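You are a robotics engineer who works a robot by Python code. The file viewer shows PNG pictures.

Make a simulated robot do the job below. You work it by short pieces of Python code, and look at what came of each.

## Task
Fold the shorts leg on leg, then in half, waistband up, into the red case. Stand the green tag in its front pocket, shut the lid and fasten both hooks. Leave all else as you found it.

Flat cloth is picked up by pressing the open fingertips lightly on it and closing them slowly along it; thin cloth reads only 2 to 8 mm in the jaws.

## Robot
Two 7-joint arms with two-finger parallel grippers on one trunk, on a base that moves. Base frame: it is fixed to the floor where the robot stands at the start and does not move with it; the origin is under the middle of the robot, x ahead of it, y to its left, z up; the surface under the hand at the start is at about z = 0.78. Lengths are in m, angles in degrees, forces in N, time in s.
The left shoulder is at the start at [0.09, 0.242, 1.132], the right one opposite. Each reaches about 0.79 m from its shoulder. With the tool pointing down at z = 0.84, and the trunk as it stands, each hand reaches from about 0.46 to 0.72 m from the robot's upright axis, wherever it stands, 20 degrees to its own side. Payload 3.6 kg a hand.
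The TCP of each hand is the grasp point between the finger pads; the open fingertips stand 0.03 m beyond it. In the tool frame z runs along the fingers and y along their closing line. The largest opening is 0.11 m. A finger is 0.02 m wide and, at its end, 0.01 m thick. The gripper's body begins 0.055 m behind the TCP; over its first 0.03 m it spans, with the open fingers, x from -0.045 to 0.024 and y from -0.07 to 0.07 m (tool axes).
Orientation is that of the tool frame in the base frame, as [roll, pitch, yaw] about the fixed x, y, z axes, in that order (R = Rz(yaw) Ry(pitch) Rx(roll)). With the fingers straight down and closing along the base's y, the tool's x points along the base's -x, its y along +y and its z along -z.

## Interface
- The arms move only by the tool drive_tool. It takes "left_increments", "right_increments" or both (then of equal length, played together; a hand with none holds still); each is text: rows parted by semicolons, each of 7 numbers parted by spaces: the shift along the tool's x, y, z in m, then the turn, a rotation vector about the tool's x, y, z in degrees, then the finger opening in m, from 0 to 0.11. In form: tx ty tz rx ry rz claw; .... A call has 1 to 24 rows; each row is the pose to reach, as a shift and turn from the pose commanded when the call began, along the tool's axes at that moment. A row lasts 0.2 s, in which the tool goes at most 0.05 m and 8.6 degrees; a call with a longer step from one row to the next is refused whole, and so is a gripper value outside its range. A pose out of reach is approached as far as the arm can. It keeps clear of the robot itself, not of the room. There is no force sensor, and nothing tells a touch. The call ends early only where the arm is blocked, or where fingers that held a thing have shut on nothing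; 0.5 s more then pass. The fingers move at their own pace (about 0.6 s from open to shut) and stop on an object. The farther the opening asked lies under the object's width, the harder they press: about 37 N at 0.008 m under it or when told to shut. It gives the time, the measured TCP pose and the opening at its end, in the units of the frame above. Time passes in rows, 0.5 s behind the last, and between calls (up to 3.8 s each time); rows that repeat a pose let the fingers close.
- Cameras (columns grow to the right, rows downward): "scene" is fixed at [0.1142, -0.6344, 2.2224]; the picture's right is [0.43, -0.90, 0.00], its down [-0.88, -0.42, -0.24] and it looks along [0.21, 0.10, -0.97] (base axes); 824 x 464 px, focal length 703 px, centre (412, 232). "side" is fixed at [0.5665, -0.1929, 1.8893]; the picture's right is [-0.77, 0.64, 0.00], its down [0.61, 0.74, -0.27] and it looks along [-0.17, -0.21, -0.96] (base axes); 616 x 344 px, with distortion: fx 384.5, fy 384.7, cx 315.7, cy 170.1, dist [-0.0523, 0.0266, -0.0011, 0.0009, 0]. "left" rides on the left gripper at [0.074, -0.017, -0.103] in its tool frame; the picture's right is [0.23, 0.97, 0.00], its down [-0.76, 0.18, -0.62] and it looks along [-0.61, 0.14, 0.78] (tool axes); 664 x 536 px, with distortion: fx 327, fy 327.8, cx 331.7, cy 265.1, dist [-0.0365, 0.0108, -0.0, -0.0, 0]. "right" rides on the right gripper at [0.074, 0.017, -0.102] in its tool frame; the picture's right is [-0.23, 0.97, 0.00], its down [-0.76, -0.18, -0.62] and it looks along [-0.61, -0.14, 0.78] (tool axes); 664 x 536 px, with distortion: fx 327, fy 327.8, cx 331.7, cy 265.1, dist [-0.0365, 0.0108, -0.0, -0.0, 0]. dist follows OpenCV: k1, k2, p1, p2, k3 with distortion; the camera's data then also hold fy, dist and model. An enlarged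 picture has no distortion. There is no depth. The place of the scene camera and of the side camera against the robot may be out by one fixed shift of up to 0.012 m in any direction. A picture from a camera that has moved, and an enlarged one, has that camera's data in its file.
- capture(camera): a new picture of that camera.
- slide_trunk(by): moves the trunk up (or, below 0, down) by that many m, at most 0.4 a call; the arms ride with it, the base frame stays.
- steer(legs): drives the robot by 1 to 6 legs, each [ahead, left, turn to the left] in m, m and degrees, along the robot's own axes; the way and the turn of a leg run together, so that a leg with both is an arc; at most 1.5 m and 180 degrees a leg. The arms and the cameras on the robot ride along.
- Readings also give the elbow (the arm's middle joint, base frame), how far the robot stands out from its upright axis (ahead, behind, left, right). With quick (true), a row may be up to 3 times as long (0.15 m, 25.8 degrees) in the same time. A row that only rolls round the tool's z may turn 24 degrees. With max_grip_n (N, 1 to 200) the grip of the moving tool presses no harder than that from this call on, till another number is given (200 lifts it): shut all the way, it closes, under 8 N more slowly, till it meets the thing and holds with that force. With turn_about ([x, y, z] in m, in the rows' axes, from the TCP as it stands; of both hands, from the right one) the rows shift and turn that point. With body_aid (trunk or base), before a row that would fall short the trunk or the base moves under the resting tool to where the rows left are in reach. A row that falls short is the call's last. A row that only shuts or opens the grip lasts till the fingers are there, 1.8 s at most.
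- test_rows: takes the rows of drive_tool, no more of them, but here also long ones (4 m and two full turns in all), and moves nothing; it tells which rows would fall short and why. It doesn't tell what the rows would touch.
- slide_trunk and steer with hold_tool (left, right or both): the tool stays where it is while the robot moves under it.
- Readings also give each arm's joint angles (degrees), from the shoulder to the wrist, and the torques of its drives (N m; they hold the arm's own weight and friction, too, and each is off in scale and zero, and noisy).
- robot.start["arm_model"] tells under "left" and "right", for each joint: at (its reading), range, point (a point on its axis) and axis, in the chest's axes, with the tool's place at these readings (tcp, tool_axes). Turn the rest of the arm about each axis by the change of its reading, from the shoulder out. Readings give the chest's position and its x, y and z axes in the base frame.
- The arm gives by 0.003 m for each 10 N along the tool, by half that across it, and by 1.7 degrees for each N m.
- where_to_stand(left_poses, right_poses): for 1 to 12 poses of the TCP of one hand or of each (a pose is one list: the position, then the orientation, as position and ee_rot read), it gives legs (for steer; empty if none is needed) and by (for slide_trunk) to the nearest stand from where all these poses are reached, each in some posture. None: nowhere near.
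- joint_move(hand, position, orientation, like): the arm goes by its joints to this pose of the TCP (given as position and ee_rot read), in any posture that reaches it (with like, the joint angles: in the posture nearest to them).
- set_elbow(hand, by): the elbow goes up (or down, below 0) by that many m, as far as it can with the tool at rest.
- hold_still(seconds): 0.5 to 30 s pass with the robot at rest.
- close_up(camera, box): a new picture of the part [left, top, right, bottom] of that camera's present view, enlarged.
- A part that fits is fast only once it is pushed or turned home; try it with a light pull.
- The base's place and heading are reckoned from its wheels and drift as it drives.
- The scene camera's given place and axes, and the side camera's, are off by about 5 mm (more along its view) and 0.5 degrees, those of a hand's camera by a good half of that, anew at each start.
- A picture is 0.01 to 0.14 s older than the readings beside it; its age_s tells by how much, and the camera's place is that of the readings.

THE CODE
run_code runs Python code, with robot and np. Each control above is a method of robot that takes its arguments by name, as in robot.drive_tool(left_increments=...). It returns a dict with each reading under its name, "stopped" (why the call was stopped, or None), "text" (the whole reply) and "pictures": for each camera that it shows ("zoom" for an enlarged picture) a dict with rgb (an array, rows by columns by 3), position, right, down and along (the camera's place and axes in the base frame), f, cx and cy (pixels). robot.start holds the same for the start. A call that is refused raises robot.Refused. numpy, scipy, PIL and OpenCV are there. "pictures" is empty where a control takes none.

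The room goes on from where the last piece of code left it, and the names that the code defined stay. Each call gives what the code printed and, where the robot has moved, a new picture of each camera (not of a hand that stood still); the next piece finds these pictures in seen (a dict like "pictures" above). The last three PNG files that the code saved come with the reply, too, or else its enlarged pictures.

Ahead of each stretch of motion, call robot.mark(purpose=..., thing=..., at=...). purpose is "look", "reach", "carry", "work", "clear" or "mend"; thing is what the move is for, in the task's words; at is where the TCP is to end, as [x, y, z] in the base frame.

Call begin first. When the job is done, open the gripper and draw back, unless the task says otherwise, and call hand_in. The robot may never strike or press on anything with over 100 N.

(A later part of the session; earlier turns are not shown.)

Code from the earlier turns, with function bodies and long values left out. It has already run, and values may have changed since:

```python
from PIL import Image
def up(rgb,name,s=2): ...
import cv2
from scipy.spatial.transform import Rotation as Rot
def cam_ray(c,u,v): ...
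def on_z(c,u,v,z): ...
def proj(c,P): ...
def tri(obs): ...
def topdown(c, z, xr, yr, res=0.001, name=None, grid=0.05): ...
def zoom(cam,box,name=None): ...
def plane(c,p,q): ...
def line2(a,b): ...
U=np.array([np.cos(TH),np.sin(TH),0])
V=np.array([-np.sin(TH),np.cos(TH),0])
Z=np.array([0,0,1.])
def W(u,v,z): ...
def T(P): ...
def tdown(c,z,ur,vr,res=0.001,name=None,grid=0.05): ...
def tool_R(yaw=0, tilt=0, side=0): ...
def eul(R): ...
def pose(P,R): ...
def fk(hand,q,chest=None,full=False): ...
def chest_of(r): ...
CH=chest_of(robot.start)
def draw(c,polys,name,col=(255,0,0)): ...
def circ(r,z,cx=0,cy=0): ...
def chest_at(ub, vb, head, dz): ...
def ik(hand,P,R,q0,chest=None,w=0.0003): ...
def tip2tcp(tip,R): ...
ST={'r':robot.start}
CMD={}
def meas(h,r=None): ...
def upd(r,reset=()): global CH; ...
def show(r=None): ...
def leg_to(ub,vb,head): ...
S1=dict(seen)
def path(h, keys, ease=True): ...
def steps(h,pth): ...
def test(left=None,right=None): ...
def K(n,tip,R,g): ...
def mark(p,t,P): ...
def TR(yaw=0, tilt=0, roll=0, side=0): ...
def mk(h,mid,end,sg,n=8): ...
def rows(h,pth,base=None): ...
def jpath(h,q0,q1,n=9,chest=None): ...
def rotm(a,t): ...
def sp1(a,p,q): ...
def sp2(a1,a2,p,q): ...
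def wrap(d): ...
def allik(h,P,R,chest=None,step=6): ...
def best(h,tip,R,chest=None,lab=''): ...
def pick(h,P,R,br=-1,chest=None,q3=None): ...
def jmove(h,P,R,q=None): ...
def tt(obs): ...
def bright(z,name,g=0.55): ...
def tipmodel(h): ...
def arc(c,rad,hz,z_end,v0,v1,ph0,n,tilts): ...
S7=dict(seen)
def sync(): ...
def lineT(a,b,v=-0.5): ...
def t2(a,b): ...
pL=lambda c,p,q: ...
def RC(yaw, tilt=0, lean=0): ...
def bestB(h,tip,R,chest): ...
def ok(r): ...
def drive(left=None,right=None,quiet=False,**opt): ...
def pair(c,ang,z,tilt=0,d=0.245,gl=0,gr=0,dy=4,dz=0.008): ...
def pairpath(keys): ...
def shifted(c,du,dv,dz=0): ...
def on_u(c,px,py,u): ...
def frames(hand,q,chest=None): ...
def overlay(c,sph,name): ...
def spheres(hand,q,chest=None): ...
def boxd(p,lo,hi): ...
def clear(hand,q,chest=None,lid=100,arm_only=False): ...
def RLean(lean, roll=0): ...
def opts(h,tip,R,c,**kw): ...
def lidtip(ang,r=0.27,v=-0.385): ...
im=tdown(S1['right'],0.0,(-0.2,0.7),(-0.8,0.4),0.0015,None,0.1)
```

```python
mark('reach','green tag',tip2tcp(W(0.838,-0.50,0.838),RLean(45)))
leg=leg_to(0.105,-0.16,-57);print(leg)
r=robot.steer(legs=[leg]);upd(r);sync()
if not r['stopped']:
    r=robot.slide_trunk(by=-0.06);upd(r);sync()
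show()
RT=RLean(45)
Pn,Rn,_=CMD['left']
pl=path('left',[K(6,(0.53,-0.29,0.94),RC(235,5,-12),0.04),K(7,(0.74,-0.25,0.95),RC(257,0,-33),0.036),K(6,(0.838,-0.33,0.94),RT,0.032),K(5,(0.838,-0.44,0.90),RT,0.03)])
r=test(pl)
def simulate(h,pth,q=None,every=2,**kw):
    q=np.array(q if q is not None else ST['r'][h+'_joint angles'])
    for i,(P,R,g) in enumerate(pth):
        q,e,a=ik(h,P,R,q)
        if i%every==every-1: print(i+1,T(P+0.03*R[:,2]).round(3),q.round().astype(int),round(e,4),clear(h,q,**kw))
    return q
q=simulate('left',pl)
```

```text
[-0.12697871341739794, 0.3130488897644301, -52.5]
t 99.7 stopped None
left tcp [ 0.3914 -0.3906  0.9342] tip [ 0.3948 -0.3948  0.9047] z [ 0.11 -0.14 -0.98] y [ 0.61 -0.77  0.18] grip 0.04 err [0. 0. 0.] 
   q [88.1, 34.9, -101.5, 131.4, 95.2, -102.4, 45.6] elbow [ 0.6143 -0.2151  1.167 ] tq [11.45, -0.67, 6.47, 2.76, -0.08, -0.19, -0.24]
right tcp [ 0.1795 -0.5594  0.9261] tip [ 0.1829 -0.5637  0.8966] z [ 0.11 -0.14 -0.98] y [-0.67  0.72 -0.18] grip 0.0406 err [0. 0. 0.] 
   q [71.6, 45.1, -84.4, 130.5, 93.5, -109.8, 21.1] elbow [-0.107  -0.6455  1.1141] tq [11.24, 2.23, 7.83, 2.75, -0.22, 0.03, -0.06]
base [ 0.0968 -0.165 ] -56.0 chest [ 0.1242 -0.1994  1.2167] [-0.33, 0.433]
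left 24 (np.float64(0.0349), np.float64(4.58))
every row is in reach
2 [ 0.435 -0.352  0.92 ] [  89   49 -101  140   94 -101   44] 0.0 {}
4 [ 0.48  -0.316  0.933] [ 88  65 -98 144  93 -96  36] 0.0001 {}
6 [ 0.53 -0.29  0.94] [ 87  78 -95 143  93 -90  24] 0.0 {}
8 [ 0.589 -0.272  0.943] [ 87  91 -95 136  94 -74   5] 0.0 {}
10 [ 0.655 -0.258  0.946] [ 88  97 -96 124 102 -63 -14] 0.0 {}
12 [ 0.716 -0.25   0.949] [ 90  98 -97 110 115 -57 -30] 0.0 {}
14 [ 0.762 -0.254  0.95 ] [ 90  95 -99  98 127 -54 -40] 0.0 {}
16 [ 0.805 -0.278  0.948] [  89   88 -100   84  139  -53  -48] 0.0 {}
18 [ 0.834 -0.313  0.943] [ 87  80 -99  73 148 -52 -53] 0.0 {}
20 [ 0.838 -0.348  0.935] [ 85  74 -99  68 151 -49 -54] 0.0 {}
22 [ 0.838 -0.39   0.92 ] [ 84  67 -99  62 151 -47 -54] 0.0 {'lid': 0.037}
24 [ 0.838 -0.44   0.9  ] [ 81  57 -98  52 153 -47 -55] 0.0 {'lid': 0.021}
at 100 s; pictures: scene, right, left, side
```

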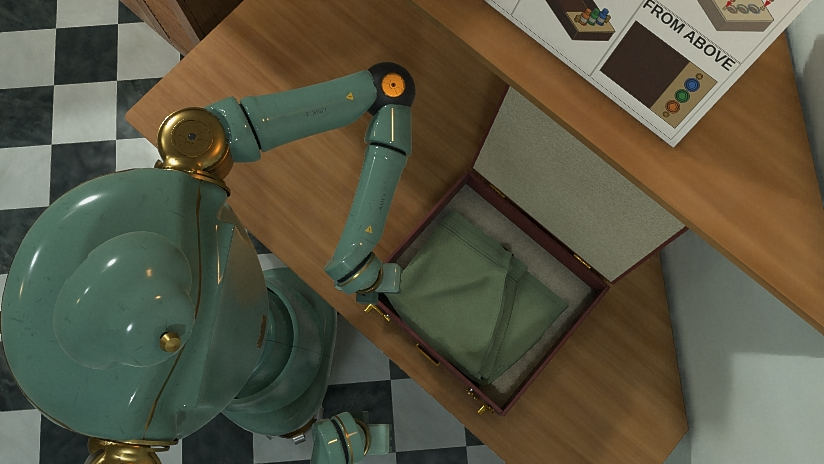

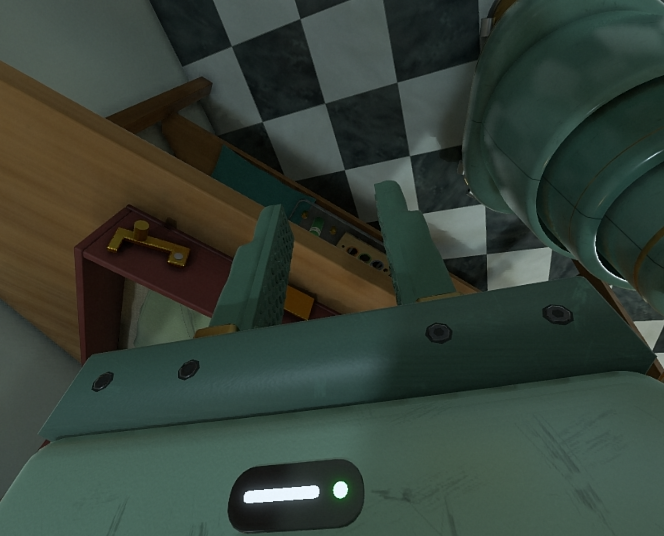

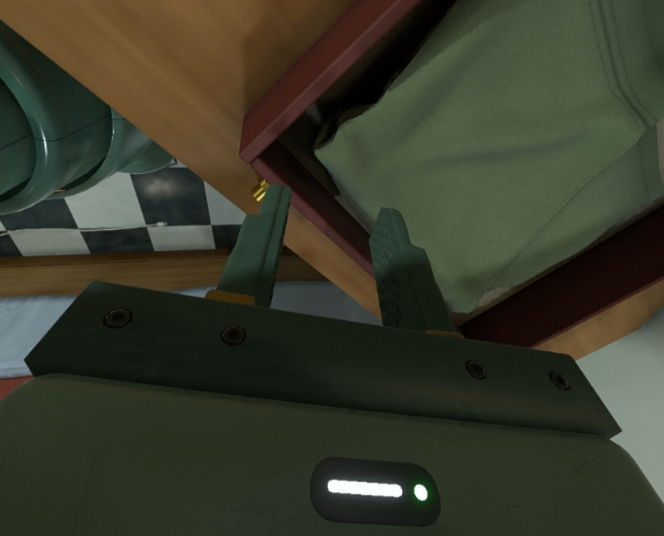

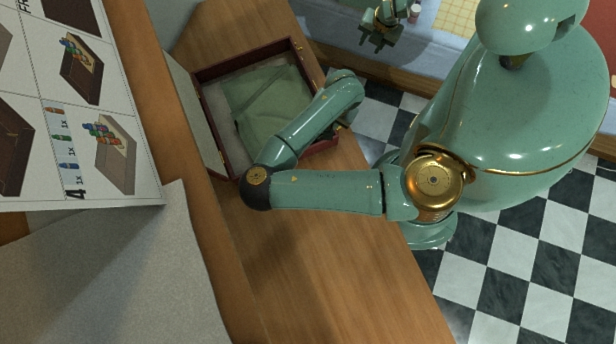

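```python
S14=dict(seen)
hr2=zoom('right',[65,185,225,300]);bright(hr2,'a.png',0.6)
print('FL corner',T(on_z(S14['left'],240,155,0.859)),'FR corner',T(on_z(S14['right'],76,246,0.859)))
pl=path('left',[K(6,(0.53,-0.29,0.94),RC(235,5,-12),0.04),K(7,(0.74,-0.25,0.95),RC(257,0,-33),0.036),K(6,(0.838,-0.32,0.935),RT,0.032),K(4,(0.84,-0.40,0.91),RT,0.03)])
r=test(pl)
if ok(r): mark('reach','green tag',pl[-1][0]);r=drive(pl)
print(clear('left',ST['r']['left_joint angles']))
```

```text
FL corner [ 0.3701 -0.3596  0.859 ] FR corner [ 0.3512 -0.7134  0.859 ]
left 23 (np.float64(0.0349), np.float64(4.58))
every row is in reach
t 104.9 stopped None
left tcp [ 0.8402 -0.3787  0.9293] tip [ 0.8402 -0.3998  0.908 ] z [-0.   -0.7  -0.71] y [ 1.  0. -0.] grip 0.0312 err [ 0.2  0.1 -1.9] 
   q [75.5, 64.3, -86.8, 58.9, 145.6, -49.4, -51.3] elbow [ 0.6427 -0.0539  1.156 ] tq [11.7, 3.54, 7.54, 0.7, 0.65, 0.29, -0.2]
right tcp [ 0.1806 -0.5593  0.9256] tip [ 0.1839 -0.5635  0.8961] z [ 0.11 -0.14 -0.98] y [-0.67  0.72 -0.18] grip 0.0406 err [ 1.   0.1 -0.5] 
   q [71.6, 45.0, -84.3, 130.4, 93.7, -109.9, 21.2] elbow [-0.1072 -0.6458  1.1129] tq [11.07, 2.57, 7.43, 2.95, -0.22, 0.0, -0.03]
base [ 0.0968 -0.165 ] -56.0 chest [ 0.1246 -0.1997  1.2163] [-0.33, 0.433]
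{'lid': 0.033}
at 105 s; pictures: scene, left, side, a.png
```

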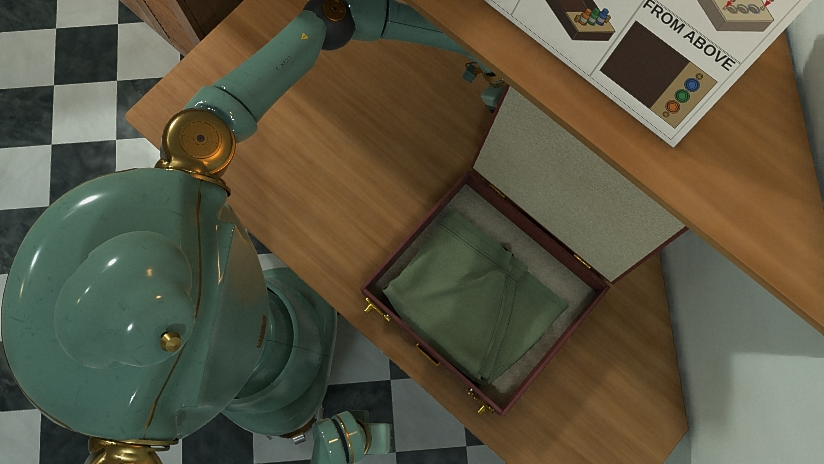

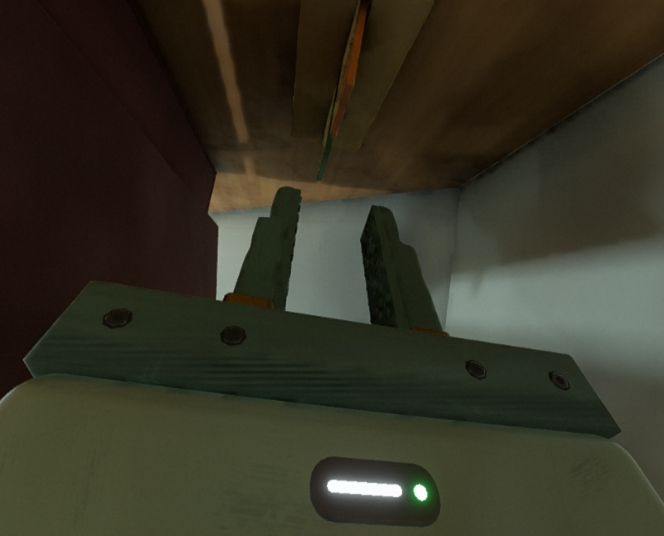

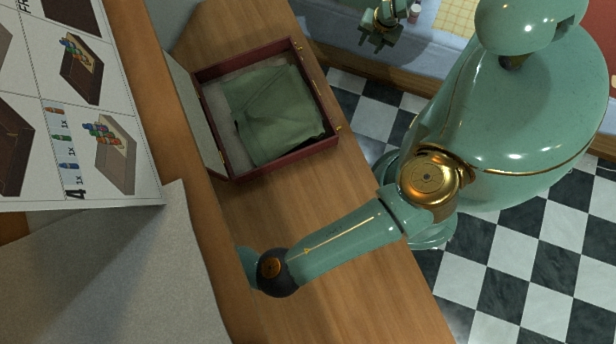

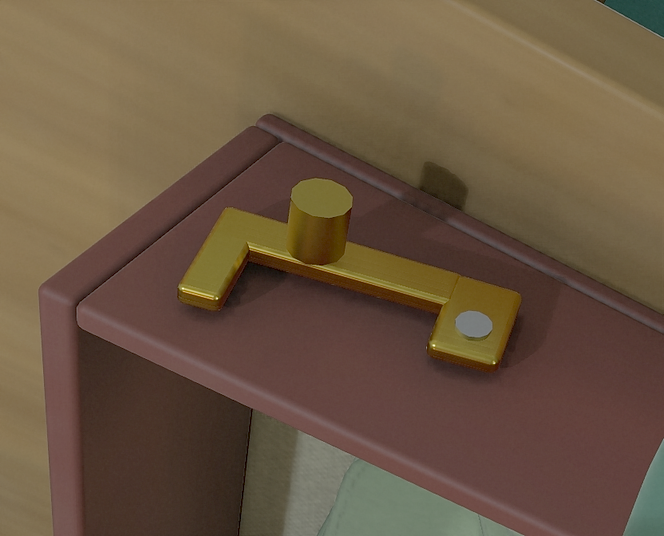

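```python
S15=dict(seen)
g1=zoom('left',[260,70,400,200]);bright(g1,'a.png',0.5)
im=tdown(S15['left'],0.842,(0.72,0.92),(-0.62,-0.34),0.0003,None,0.01);Image.fromarray((255*(im/255.)**0.5).astype(np.uint8)).save('b.png')
```

```text
at 105 s; pictures: a.png, b.png
```

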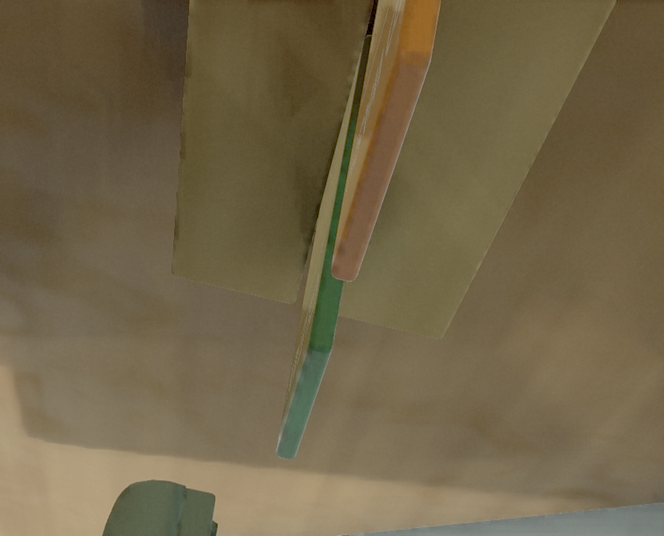

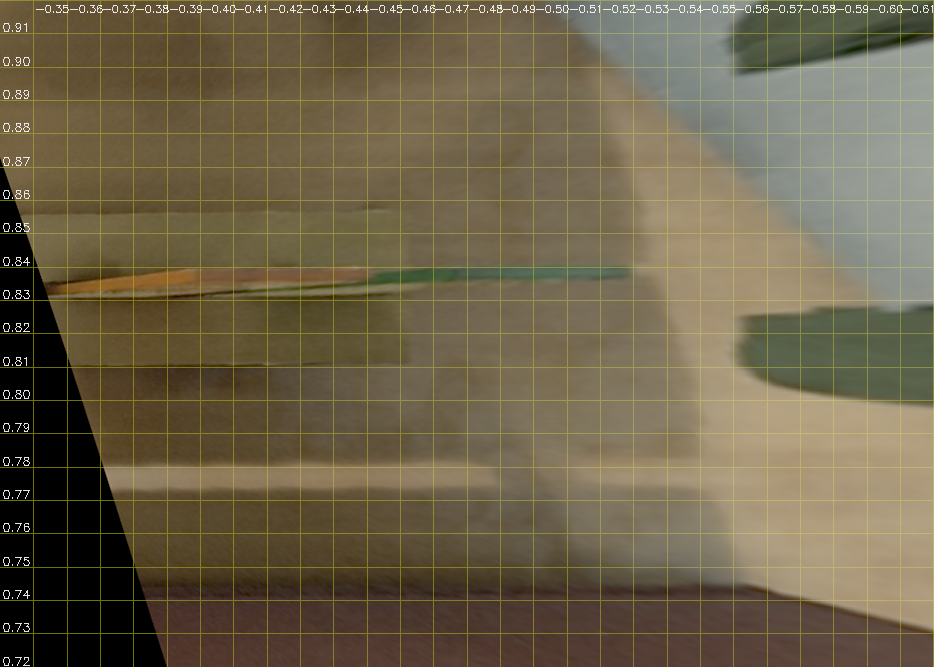

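```python
pl=path('left',[K(4,(0.838,-0.458,0.876),RT,0.026)])
r=test(pl)
if ok(r): mark('reach','green tag',pl[-1][0]);r=drive(pl)
print(clear('left',ST['r']['left_joint angles']))
g2=zoom('left',[250,80,410,240]);bright(g2,'a.png',0.5)
```

```text
left 4 (np.float64(0.0168), np.float64(0.0))
every row is in reach
t 106.4 stopped None
left tcp [ 0.838  -0.4363  0.8944] tip [ 0.8379 -0.4576  0.8732] z [-0.   -0.71 -0.71] y [ 1. -0. -0.] grip 0.0252 err [ 0.   0.5 -2.8] 
   q [70.9, 50.8, -79.4, 43.3, 143.0, -51.3, -53.6] elbow [ 0.6325 -0.1202  1.1231] tq [14.1, 3.7, 5.73, 1.29, 0.55, 0.37, -0.18]
right tcp [ 0.1806 -0.5598  0.9251] tip [ 0.1839 -0.564   0.8956] z [ 0.11 -0.14 -0.98] y [-0.67  0.72 -0.18] grip 0.0406 err [ 1.1 -0.4 -1. ] 
   q [71.5, 44.9, -84.3, 130.4, 93.6, -109.9, 21.1] elbow [-0.1072 -0.6458  1.1129] tq [11.5, 2.52, 7.53, 3.21, -0.1, -0.01, -0.04]
base [ 0.0968 -0.165 ] -56.0 chest [ 0.1247 -0.2002  1.2165] [-0.33, 0.433]
{'lid': 0.025}
at 106 s; pictures: scene, left, side, a.png
```

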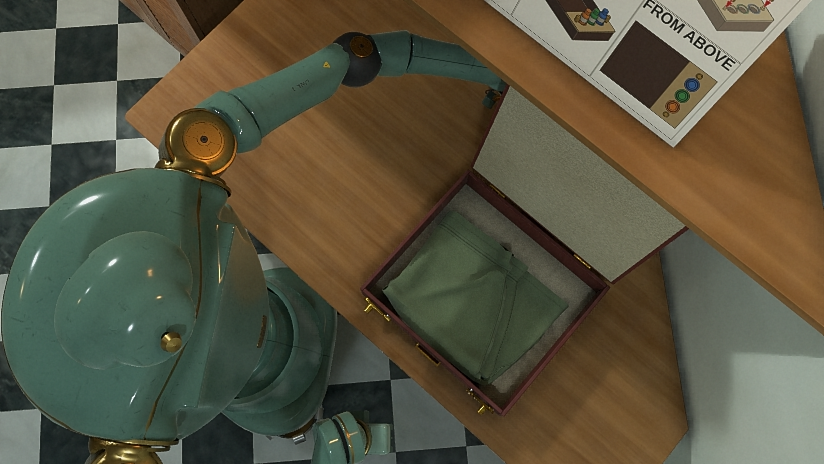

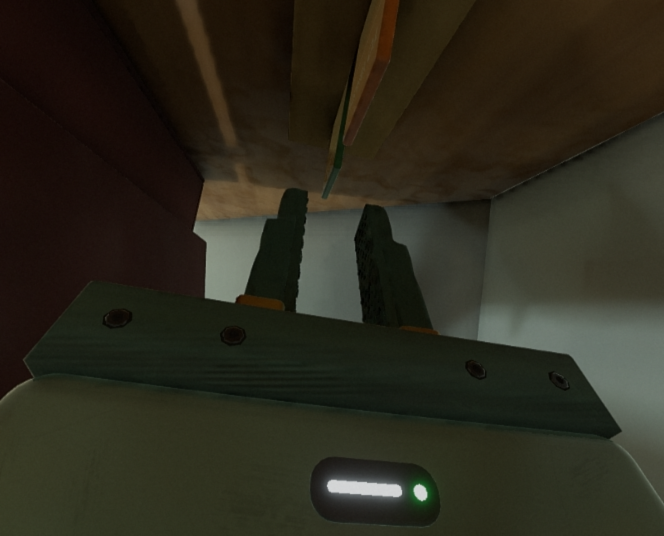

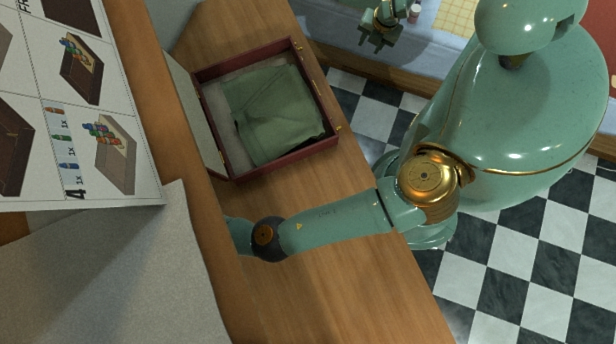

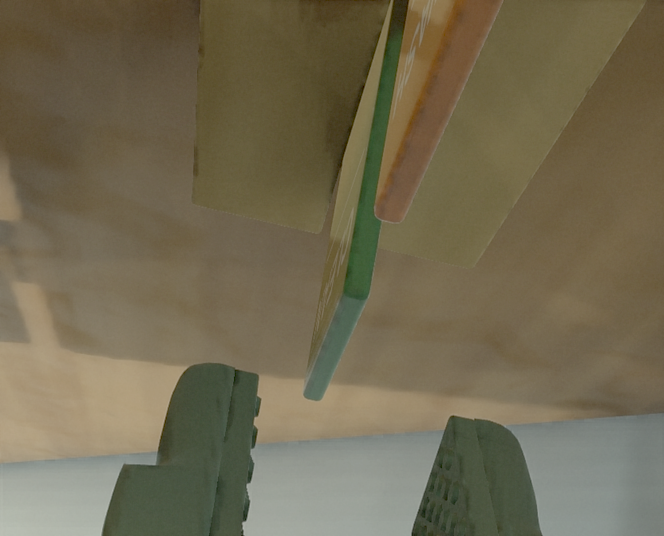

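```python
print('green near',tt([(g1,321,349),(g2,355,297)]));print('green far',tt([(g1,286,457),(g2,313,399)]));print('orange far',tt([(g1,345,279),(g2,390,221)]))
print('orange near',tt([(g1,417,57),(seen['left'],384,60)]))
for zq in(0.843,0.846,0.849): print(zq,T(on_z(g1,321,349,zq)),T(on_z(g1,286,457,zq)),T(on_z(g2,355,297,zq)),T(on_z(g2,313,399,zq)))
draw(dict(g2,rgb=(255*(g2['rgb']/255.)**0.5).astype(np.uint8)),tipmodel('left')[:2],'a.png')
```

```text
green near (array([ 0.839 , -0.4806,  0.84  ]), array([0., 0.]))
green far (array([ 0.8391, -0.527 ,  0.843 ]), array([0., 0.]))
orange far (array([ 0.8391, -0.4549,  0.8396]), array([0.0004, 0.0004]))
orange near (array([ 0.8369, -0.3899,  0.8474]), array([0.0005, 0.0005]))
0.843 [ 0.8385 -0.4743  0.843 ] [ 0.8391 -0.5271  0.843 ] [ 0.8382 -0.4737  0.843 ] [ 0.8392 -0.527   0.843 ]
0.846 [ 0.8381 -0.4681  0.846 ] [ 0.8386 -0.5194  0.846 ] [ 0.8375 -0.4668  0.846 ] [ 0.8384 -0.5179  0.846 ]
0.849 [ 0.8376 -0.4619  0.849 ] [ 0.8381 -0.5117  0.849 ] [ 0.8367 -0.46    0.849 ] [ 0.8376 -0.5088  0.849 ]
at 106 s; pictures: a.png
```

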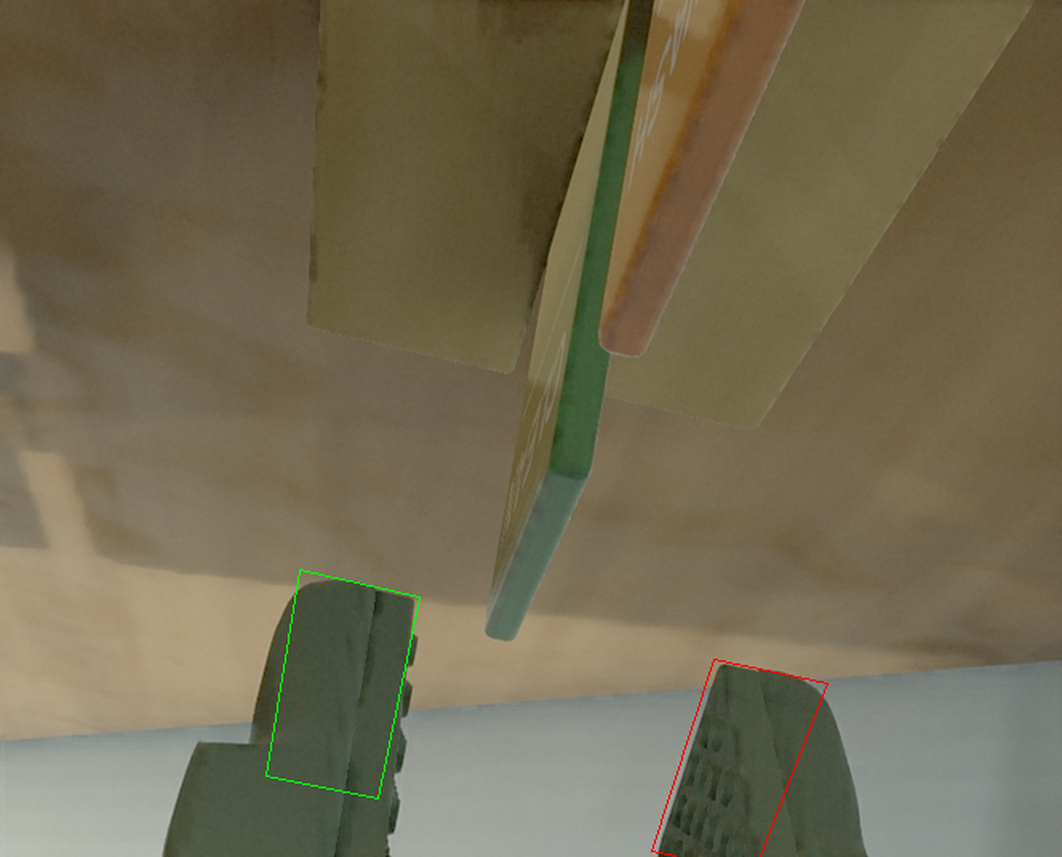

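```python
sync()
pl=path('left',[K(4,(0.8378,-0.502,0.841),RT,0.018),K(1,(0.8378,-0.502,0.841),RT,0.0)])
r=test(pl)
if ok(r): mark('reach','green tag',pl[-1][0]);r=drive(pl)
g3=zoom('left',[250,80,410,240]);bright(g3,'a.png',0.5)
```

```text
left 5 (np.float64(0.0225), np.float64(0.06))
left hand would fall short: row 3, 4, 5 (row 3: the arm is stretched; short by 0.004 m and 0.0 degrees; the last pose is in reach with the trunk moved by -0.1 m; with body_aid the robot looks for a place from which the rows are in reach)
at 106 s; pictures: scene, side, a.png
```

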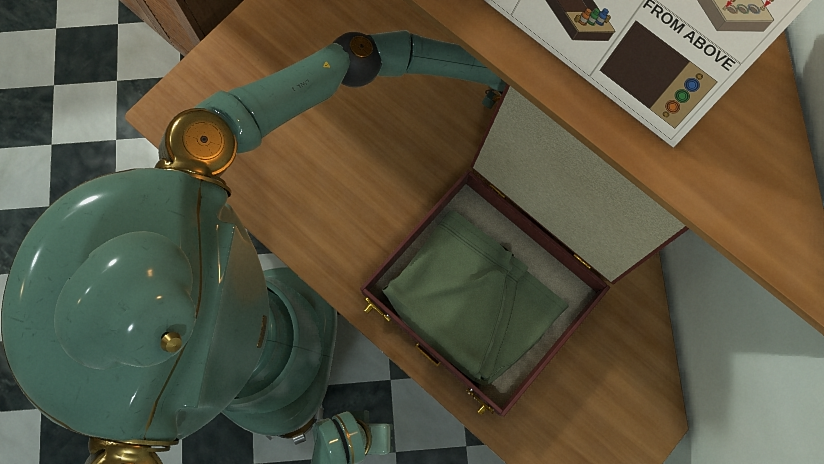

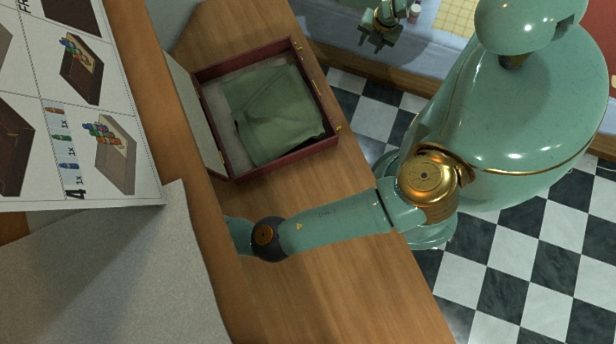

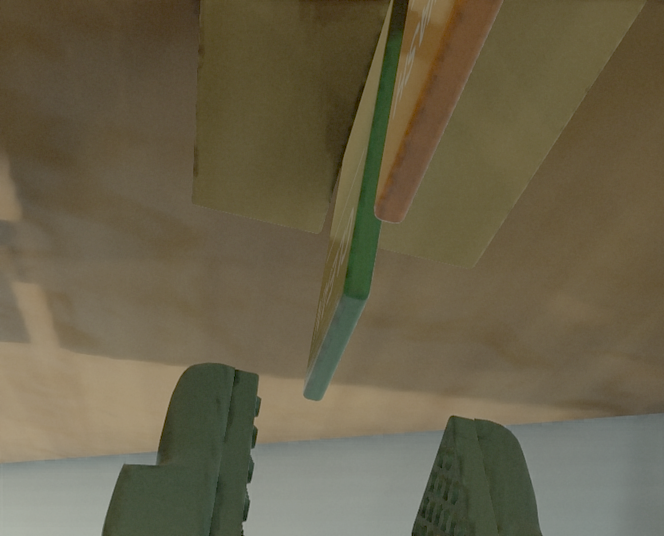

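```python
c=(CH[0]-0.06*Z,CH[1]);opts('left',(0.8378,-0.502,0.841),RT,c,arm_only=True);opts('left',(0.8378,-0.458,0.874),RT,c,arm_only=True)
mark('reach','green tag',tip2tcp(W(0.8378,-0.502,0.841),RT))
r=robot.slide_trunk(by=-0.06,hold_tool='left');upd(r);sync();show()
pl=path('left',[K(4,(0.8378,-0.502,0.841),RT,0.018)])
r=test(pl)
if ok(r): r=drive(pl)
print(clear('left',ST['r']['left_joint angles']))
g3=zoom('left',[250,80,410,240]);bright(g3,'a.png',0.5)
```

```text
m50 [ 66  40 -45  35 113 -66 -42] [ 0.62 -0.17  1.04] {'lid': 0.031}
     m32 [ 73  43 -69  35 132 -58 -47] [ 0.62 -0.16  1.06] {'lid': 0.033}
     m11 [ 81  44 -93  35 152 -52 -54] [ 0.63 -0.17  1.08] {'lid': 0.032}
     m48 [ 61  51 -45  53 116 -67 -33] [ 0.63 -0.1   1.05] {'lid': 0.046}
     m34 [ 72  55 -69  53 130 -57 -39] [ 0.64 -0.1   1.08] {'lid': 0.046}
     m18 [ 84  57 -93  53 145 -50 -47] [ 0.64 -0.1   1.11] {'lid': 0.046}
t 108.0 stopped None
left tcp [ 0.8385 -0.4364  0.895 ] tip [ 0.8385 -0.4576  0.8738] z [-0.   -0.71 -0.71] y [ 1.  0. -0.] grip 0.0252 err [0. 0. 0.] 
   q [80.6, 61.2, -83.0, 60.7, 136.4, -50.3, -41.2] elbow [ 0.655  -0.089   1.0979] tq [12.31, 2.62, 7.42, 1.47, 0.51, 0.52, -0.21]
right tcp [ 0.181  -0.5599  0.8662] tip [ 0.1843 -0.5639  0.8366] z [ 0.11 -0.14 -0.99] y [-0.67  0.73 -0.17] grip 0.0406 err [0. 0. 0.] 
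   q [81.4, 45.7, -92.6, 134.0, 92.7, -105.1, 24.4] elbow [-0.0946 -0.6682  1.0761] tq [10.93, 1.86, 7.21, 2.6, -0.2, 0.04, -0.06]
base [ 0.0968 -0.165 ] -56.0 chest [ 0.1354 -0.2158  1.1568] [-0.27, 0.493]
left 4 (np.float64(0.0138), np.float64(0.03))
every row is in reach
t 109.2 stopped None
left tcp [ 0.8374 -0.4812  0.8617] tip [ 0.8373 -0.5023  0.8404] z [-0.   -0.7  -0.71] y [ 1. -0. -0.] grip 0.0182 err [-0.4 -0.4 -0.5] 
   q [78.3, 50.1, -81.1, 47.3, 136.9, -50.7, -45.3] elbow [ 0.6458 -0.1443  1.0749] tq [14.49, 3.47, 6.22, 1.68, 0.4, 0.47, -0.11]
right tcp [ 0.1814 -0.5603  0.8652] tip [ 0.1847 -0.5646  0.8357] z [ 0.11 -0.14 -0.98] y [-0.67  0.72 -0.18] grip 0.0406 err [ 0.3 -0.4 -1. ] 
   q [81.2, 45.7, -92.7, 134.1, 92.0, -105.1, 24.6] elbow [-0.0955 -0.6681  1.0751] tq [11.03, 2.45, 7.43, 2.92, -0.12, 0.02, -0.05]
base [ 0.0968 -0.165 ] -56.0 chest [ 0.1356 -0.2162  1.1567] [-0.27, 0.493]
{'lid': 0.03, 'orange': 0.034}
at 109 s; pictures: scene, right, left, side, a.png
```

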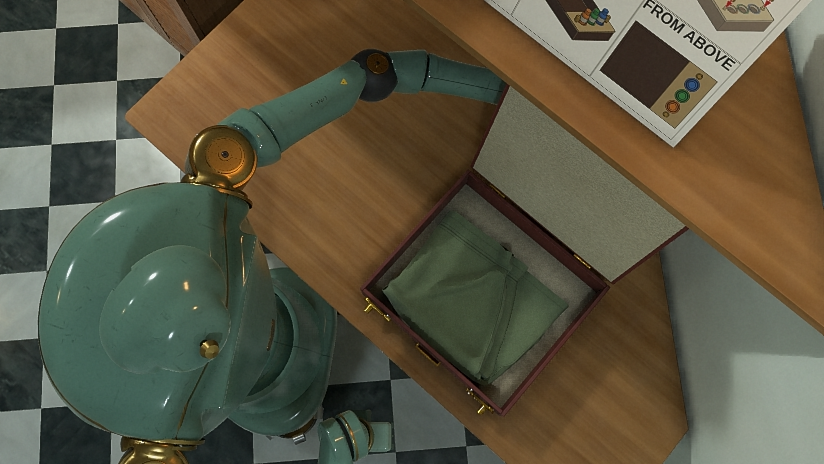

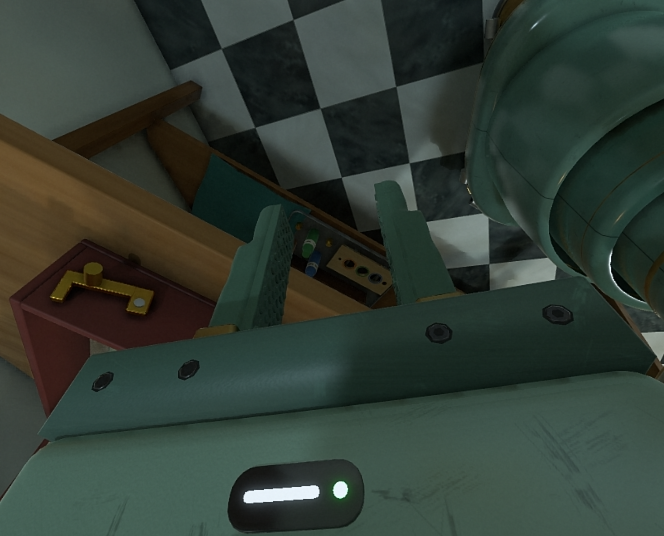

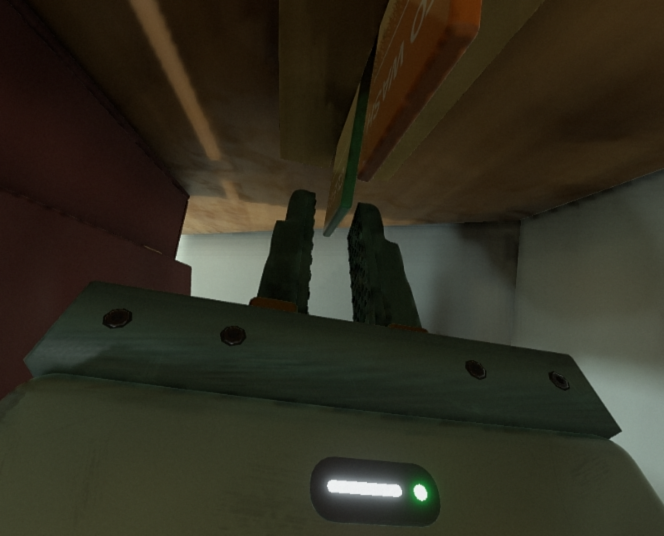

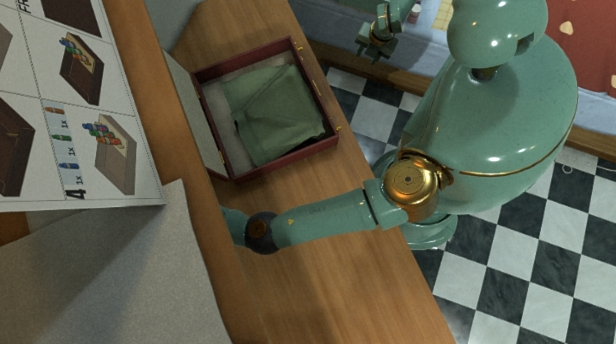

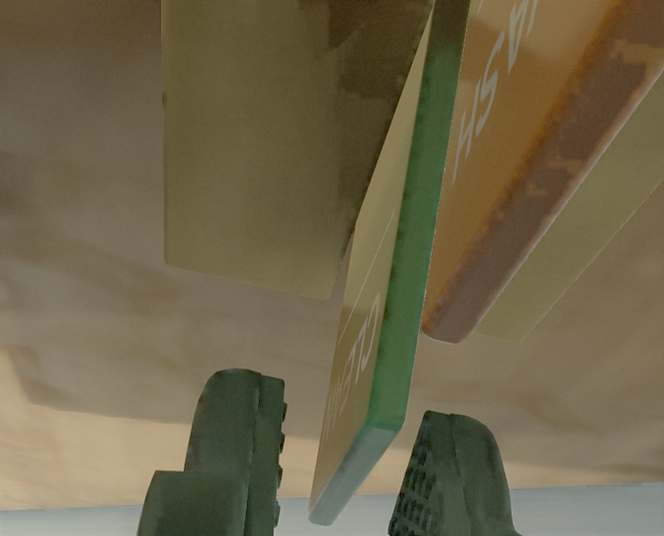

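```python
a,_=tt([(g1,321,349),(g2,355,297),(g3,384,428)]);b,_=tt([(g1,286,457),(g2,313,399),(g3,320,523)]);print(a,b)
ztop=(a[2]+b[2])/2;print('top',ztop,'depth',ztop-(0.8404-0.007))
zt=min(0.841,ztop-0.0045)
pl=path('left',[K(1,(0.8378,-0.502,zt),RT,0.012),K(1,(0.8378,-0.502,zt),RT,0.0)])
r=drive(pl,max_grip_n=15)
if r['left_grip_width']>0.0008:
    pl=path('left',[K(5,(0.8378,-0.502,zt+0.04),RT,0.0)])
    mark('carry','green tag',pl[-1][0]);r=drive(pl)
g4=zoom('left',[250,40,450,240]);bright(g4,'a.png',0.5)
```

```text
[ 0.8379 -0.4688  0.8455] [ 0.8384 -0.5183  0.8462]
top 0.8458558405489487 depth 0.01245584054894866
t 111.0 stopped None
left tcp [ 0.8371 -0.4809  0.862 ] tip [ 0.837  -0.502   0.8406] z [-0.   -0.7  -0.71] y [ 1. -0. -0.] grip 0.0031 err [-0.7 -0.1 -0.2] 
   q [78.4, 50.2, -81.1, 47.5, 136.8, -50.8, -44.9] elbow [ 0.6456 -0.1435  1.0759] tq [15.1, 2.73, 6.23, 1.29, 0.57, 0.38, -0.22]
right tcp [ 0.1813 -0.5602  0.8652] tip [ 0.1847 -0.5645  0.8357] z [ 0.11 -0.14 -0.98] y [-0.67  0.72 -0.18] grip 0.0406 err [ 0.3 -0.3 -1. ] 
   q [81.2, 45.7, -92.7, 134.1, 92.0, -105.1, 24.6] elbow [-0.0955 -0.6681  1.0751] tq [11.27, 2.2, 7.21, 2.93, -0.15, -0.01, -0.02]
base [ 0.0968 -0.165 ] -56.0 chest [ 0.1356 -0.216   1.1567] [-0.27, 0.493]
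t 112.4 stopped None
left tcp [ 0.8379 -0.4811  0.9017] tip [ 0.8378 -0.5022  0.8803] z [-0.   -0.7  -0.71] y [ 1. -0. -0.] grip 0.0031 err [ 0.1 -0.3 -0.5] 
   q [82.7, 53.2, -81.9, 52.6, 133.8, -53.2, -38.1] elbow [ 0.6517 -0.1326  1.095 ] tq [14.48, 2.35, 7.26, 1.14, 0.62, 0.48, -0.33]
right tcp [ 0.1813 -0.5603  0.8651] tip [ 0.1846 -0.5646  0.8356] z [ 0.11 -0.14 -0.98] y [-0.67  0.72 -0.18] grip 0.0406 err [ 0.2 -0.5 -1.1] 
   q [81.2, 45.7, -92.7, 134.1, 92.0, -105.1, 24.5] elbow [-0.0955 -0.6681  1.0751] tq [11.28, 2.18, 7.3, 3.05, -0.11, -0.02, -0.04]
base [ 0.0968 -0.165 ] -56.0 chest [ 0.1356 -0.2161  1.1567] [-0.27, 0.493]
at 112 s; pictures: scene, left, side, a.png
```

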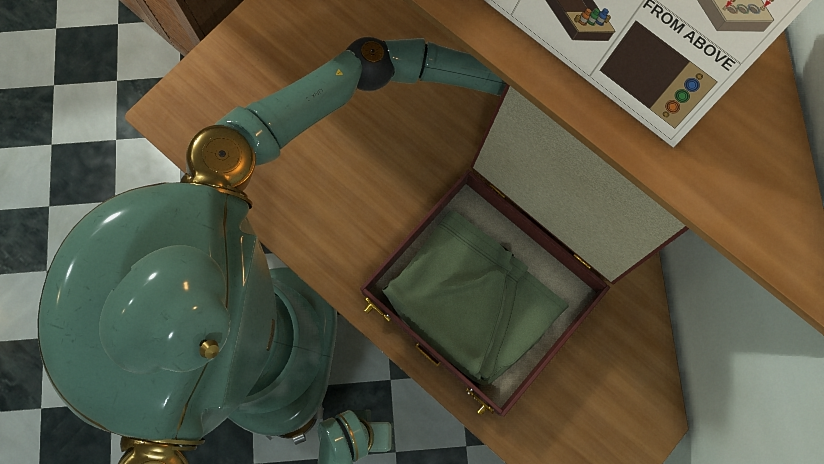

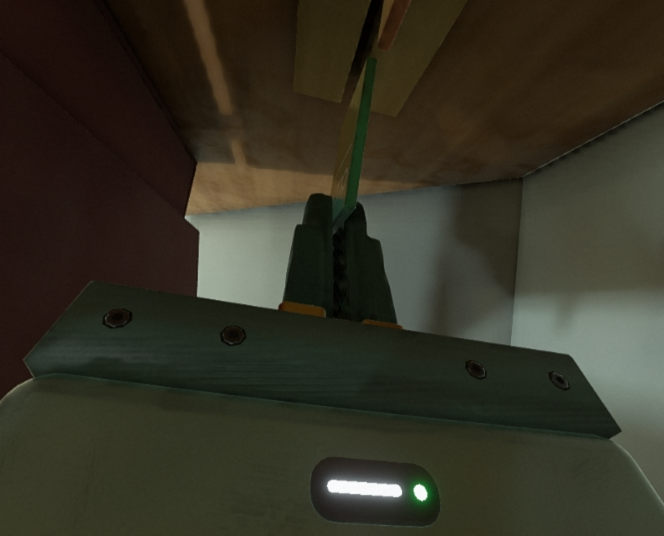

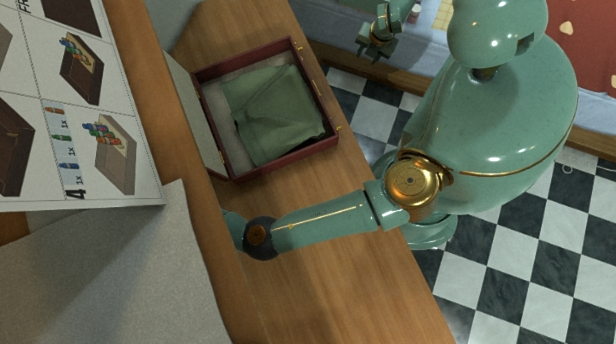

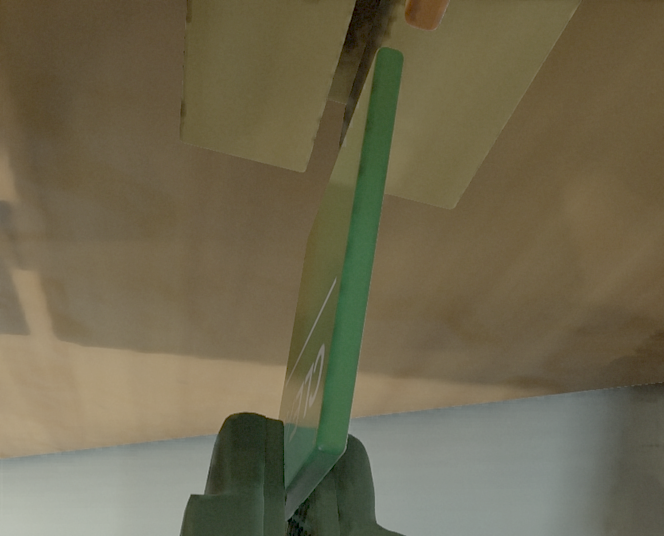

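```python
def on_v(c,px,py,v):
    o,d=cam_ray(c,px,py);o=T(o);d=T(d);return o+d*(v-o[1])/d[1]
print('tag top near',on_v(g4,331,452,-0.469),'bottom near',on_v(g4,390,49,-0.469),'bottom far',on_v(g4,308,240,-0.519))
print('FL',T(on_z(S14['left'],240,155,0.864)))
pl=path('left',[K(2,(0.838,-0.485,0.925),RT,0),K(5,(0.836,-0.335,0.94),RT,0),K(3,(0.765,-0.28,0.945),RT,0),K(3,(0.665,-0.305,0.945),RT,0),K(5,(0.585,-0.455,0.945),RT,0),K(4,(0.465,-0.545,0.945),RT,0),K(5,(0.355,-0.548,0.93),RT,0)])
r=test(pl);q=simulate('left',pl)
```

```text
tag top near [ 0.8395 -0.469   0.8856] bottom near [ 0.8387 -0.469   0.8244] bottom far [ 0.8366 -0.519   0.8269]
FL [ 0.3718 -0.3584  0.864 ]
left 27 (np.float64(0.0431), np.float64(0.0))
every row is in reach
2 [ 0.838 -0.485  0.925] [ 87  59 -83  60 132 -56 -32] 0.0 {'lid': 0.016}
4 [ 0.838 -0.434  0.934] [ 86  68 -82  69 133 -57 -32] 0.0 {'lid': 0.016}
6 [ 0.837 -0.363  0.938] [ 84  79 -81  77 138 -57 -37] 0.0 {'lid': 0.056}
8 [ 0.823 -0.311  0.942] [ 82  89 -82  84 142 -56 -40] 0.0 {}
10 [ 0.765 -0.28   0.945] [ 81 100 -83 102 137 -49 -38] 0.0 {}
12 [ 0.695 -0.293  0.945] [ 78 105 -83 119 123 -39 -24] 0.0 {}
14 [ 0.646 -0.324  0.945] [ 76 102 -80 129 103 -36  -3] 0.0 {}
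16 [ 0.618 -0.39   0.945] [ 77  89 -78 130  86 -43  22] 0.0 {'lid': 0.05}
18 [ 0.585 -0.455  0.945] [ 79  75 -77 128  76 -53  40] 0.0 {}
20 [ 0.527 -0.512  0.945] [ 80  60 -78 127  69 -64  58] 0.0 {}
22 [ 0.465 -0.545  0.945] [ 81  47 -79 127  65 -75  72] 0.0 {}
24 [ 0.416 -0.547  0.942] [ 81  40 -81 130  63 -83  82] 0.0 {}
26 [ 0.374 -0.548  0.935] [ 80  33 -83 131  61 -91  91] 0.0 {}
at 112 s; pictures: scene, side
```

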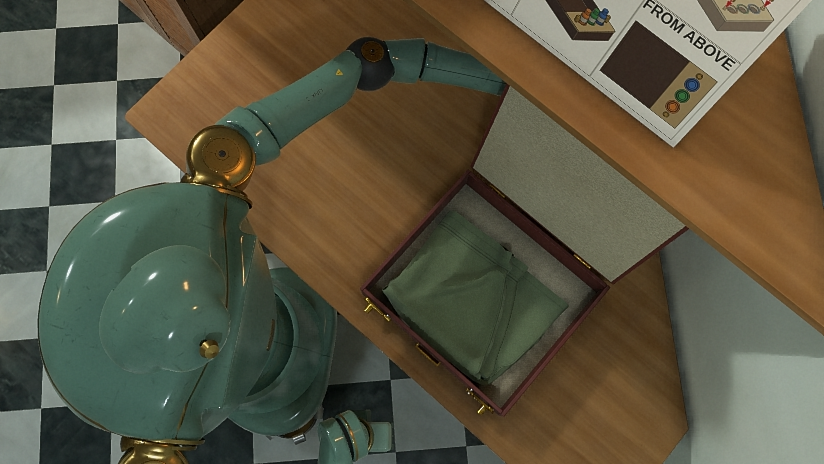

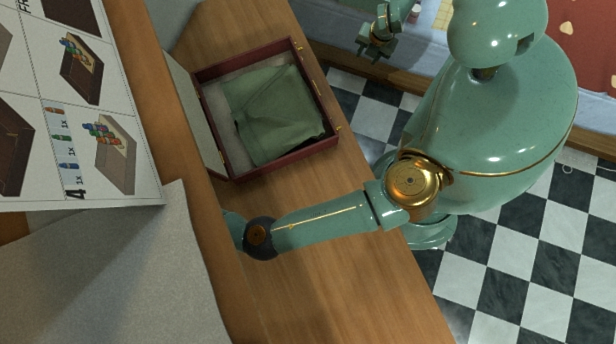

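```python
pl=path('left',[K(2,(0.848,-0.485,0.92),RT,0),K(5,(0.848,-0.335,0.935),RT,0),K(3,(0.77,-0.28,0.945),RT,0),K(3,(0.665,-0.305,0.945),RT,0),K(5,(0.585,-0.455,0.945),RT,0),K(4,(0.465,-0.545,0.945),RT,0),K(5,(0.358,-0.548,0.932),RT,0)])
r=test(pl)
if ok(r):
    mark('carry','green tag',pl[-1][0]);r=drive(pl[:13],quiet=True)
    if not r['bad']: r=drive(pl[13:])
g5=zoom('left',[250,0,450,200]);bright(g5,'a.png',0.6)
pk2=zoom('scene',[385,320,465,385]);bright(pk2,'b.png',0.6)
```

```text
left 27 (np.float64(0.0432), np.float64(0.0))
every row is in reach
t 118.6 stopped None
left tcp [ 0.3573 -0.5281  0.9542] tip [ 0.3572 -0.5492  0.933 ] z [-0.   -0.71 -0.71] y [ 1.    0.   -0.01] grip 0.0031 err [-0.7 -1.3  1. ] 
   q [79.2, 29.8, -83.4, 130.8, 61.2, -94.0, 94.1] elbow [ 0.604  -0.245   1.0541] tq [11.37, -1.71, 6.75, 3.62, -0.63, 0.0, -0.07]
right tcp [ 0.1807 -0.56    0.8654] tip [ 0.184  -0.5642  0.8359] z [ 0.11 -0.14 -0.98] y [-0.67  0.72 -0.18] grip 0.0406 err [-0.4 -0.1 -0.8] 
   q [81.3, 45.7, -92.7, 134.3, 92.1, -105.2, 24.7] elbow [-0.0955 -0.6681  1.0751] tq [11.18, 2.51, 7.27, 2.99, -0.19, 0.03, -0.06]
base [ 0.0968 -0.165 ] -56.0 chest [ 0.1354 -0.2164  1.1563] [-0.27, 0.493]
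at 119 s; pictures: scene, left, side, a.png, b.png
```

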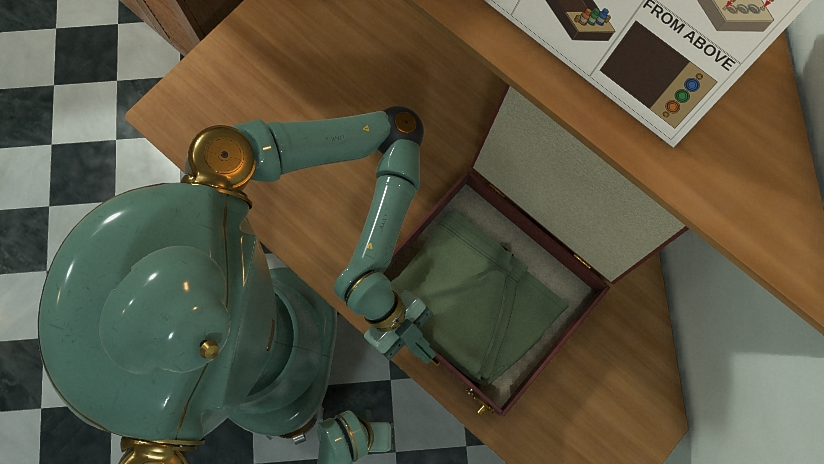

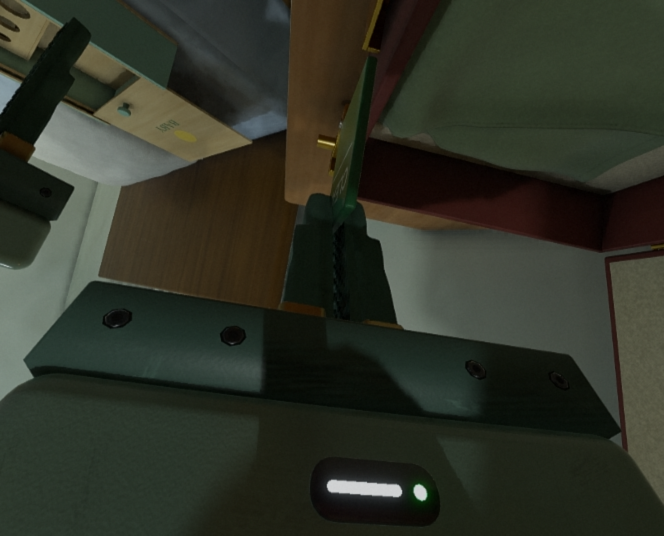

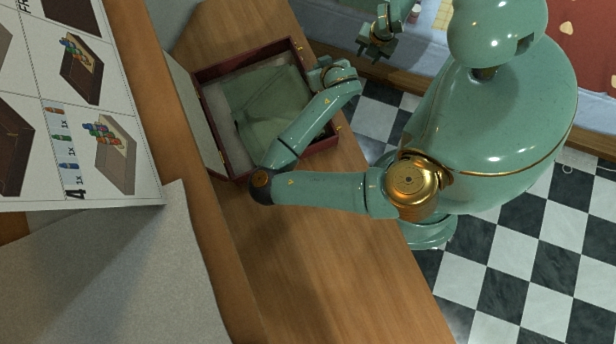

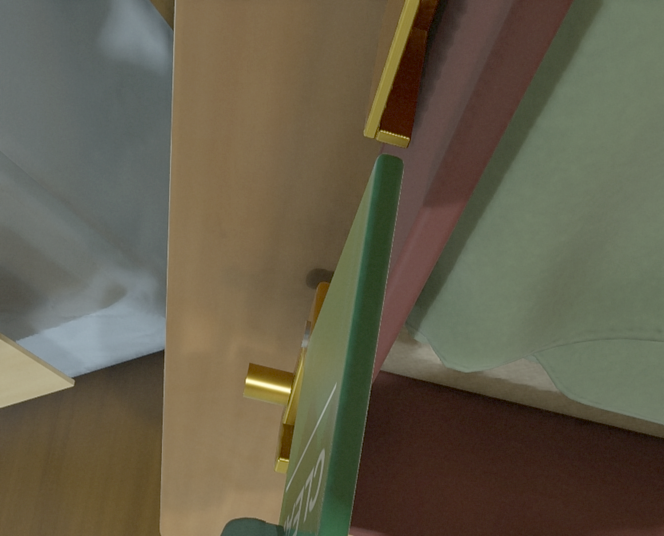

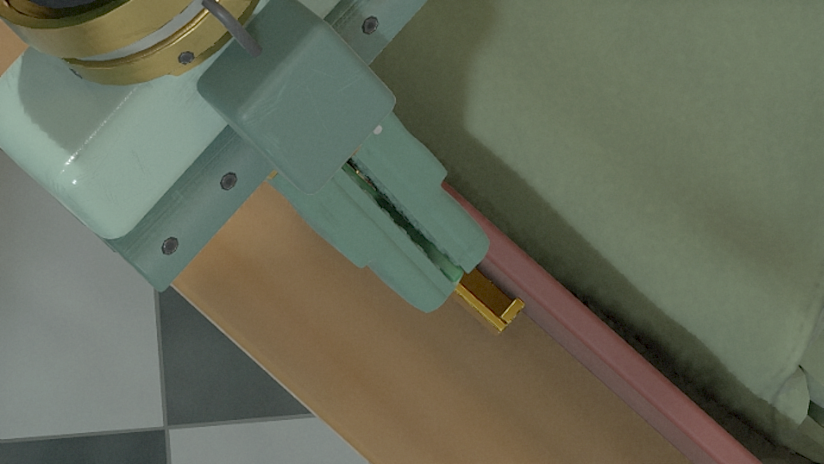

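```python
pk3=zoom('scene',[415,345,450,372]);bright(pk3,'a.png',0.6)
for zt_ in(0.93,0.935): print('tag far top (scene)',T(on_z(pk2,458,277,zt_)))
for zp in(0.815,0.823): print('pocket right inner (scene)',T(on_z(pk2,500,319,zp)),T(on_z(pk2,515,301,zp)))
for zp in(0.822,0.826,0.83): print('left cam: pocket far inner',T(on_z(g5,380,129,zp)),T(on_z(g5,409,137,zp)),'front plate',T(on_z(g5,376,135,zp)),T(on_z(g5,418,0,zp)))
print('rim outer edge',T(on_z(g5,513,0,0.864)),T(on_z(g5,415,220,0.864)))
P,R=meas('left');vn=T(P+0.03*R[:,2])[1]+0.0332
print('tag bottom near',on_v(g5,390,156,vn),vn)
```

```text
tag far top (scene) [ 0.3673 -0.5525  0.93  ]
tag far top (scene) [ 0.367  -0.5526  0.935 ]
pocket right inner (scene) [ 0.3737 -0.5664  0.815 ] [ 0.3801 -0.5663  0.815 ]
pocket right inner (scene) [ 0.3732 -0.5664  0.823 ] [ 0.3796 -0.5663  0.823 ]
left cam: pocket far inner [ 0.3638 -0.5727  0.822 ] [ 0.3705 -0.5725  0.822 ] front plate [ 0.3635 -0.5746  0.822 ] [ 0.3623 -0.5419  0.822 ]
left cam: pocket far inner [ 0.3632 -0.5683  0.826 ] [ 0.3697 -0.5681  0.826 ] front plate [ 0.3628 -0.5701  0.826 ] [ 0.3617 -0.5383  0.826 ]
left cam: pocket far inner [ 0.3626 -0.5638  0.83  ] [ 0.3689 -0.5637  0.83  ] front plate [ 0.3622 -0.5656  0.83  ] [ 0.3611 -0.5347  0.83  ]
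rim outer edge [ 0.3679 -0.4999  0.864 ] [ 0.3688 -0.5434  0.864 ]
tag bottom near [ 0.3579 -0.516   0.8768] -0.5160491959207674
at 119 s; pictures: a.png
```

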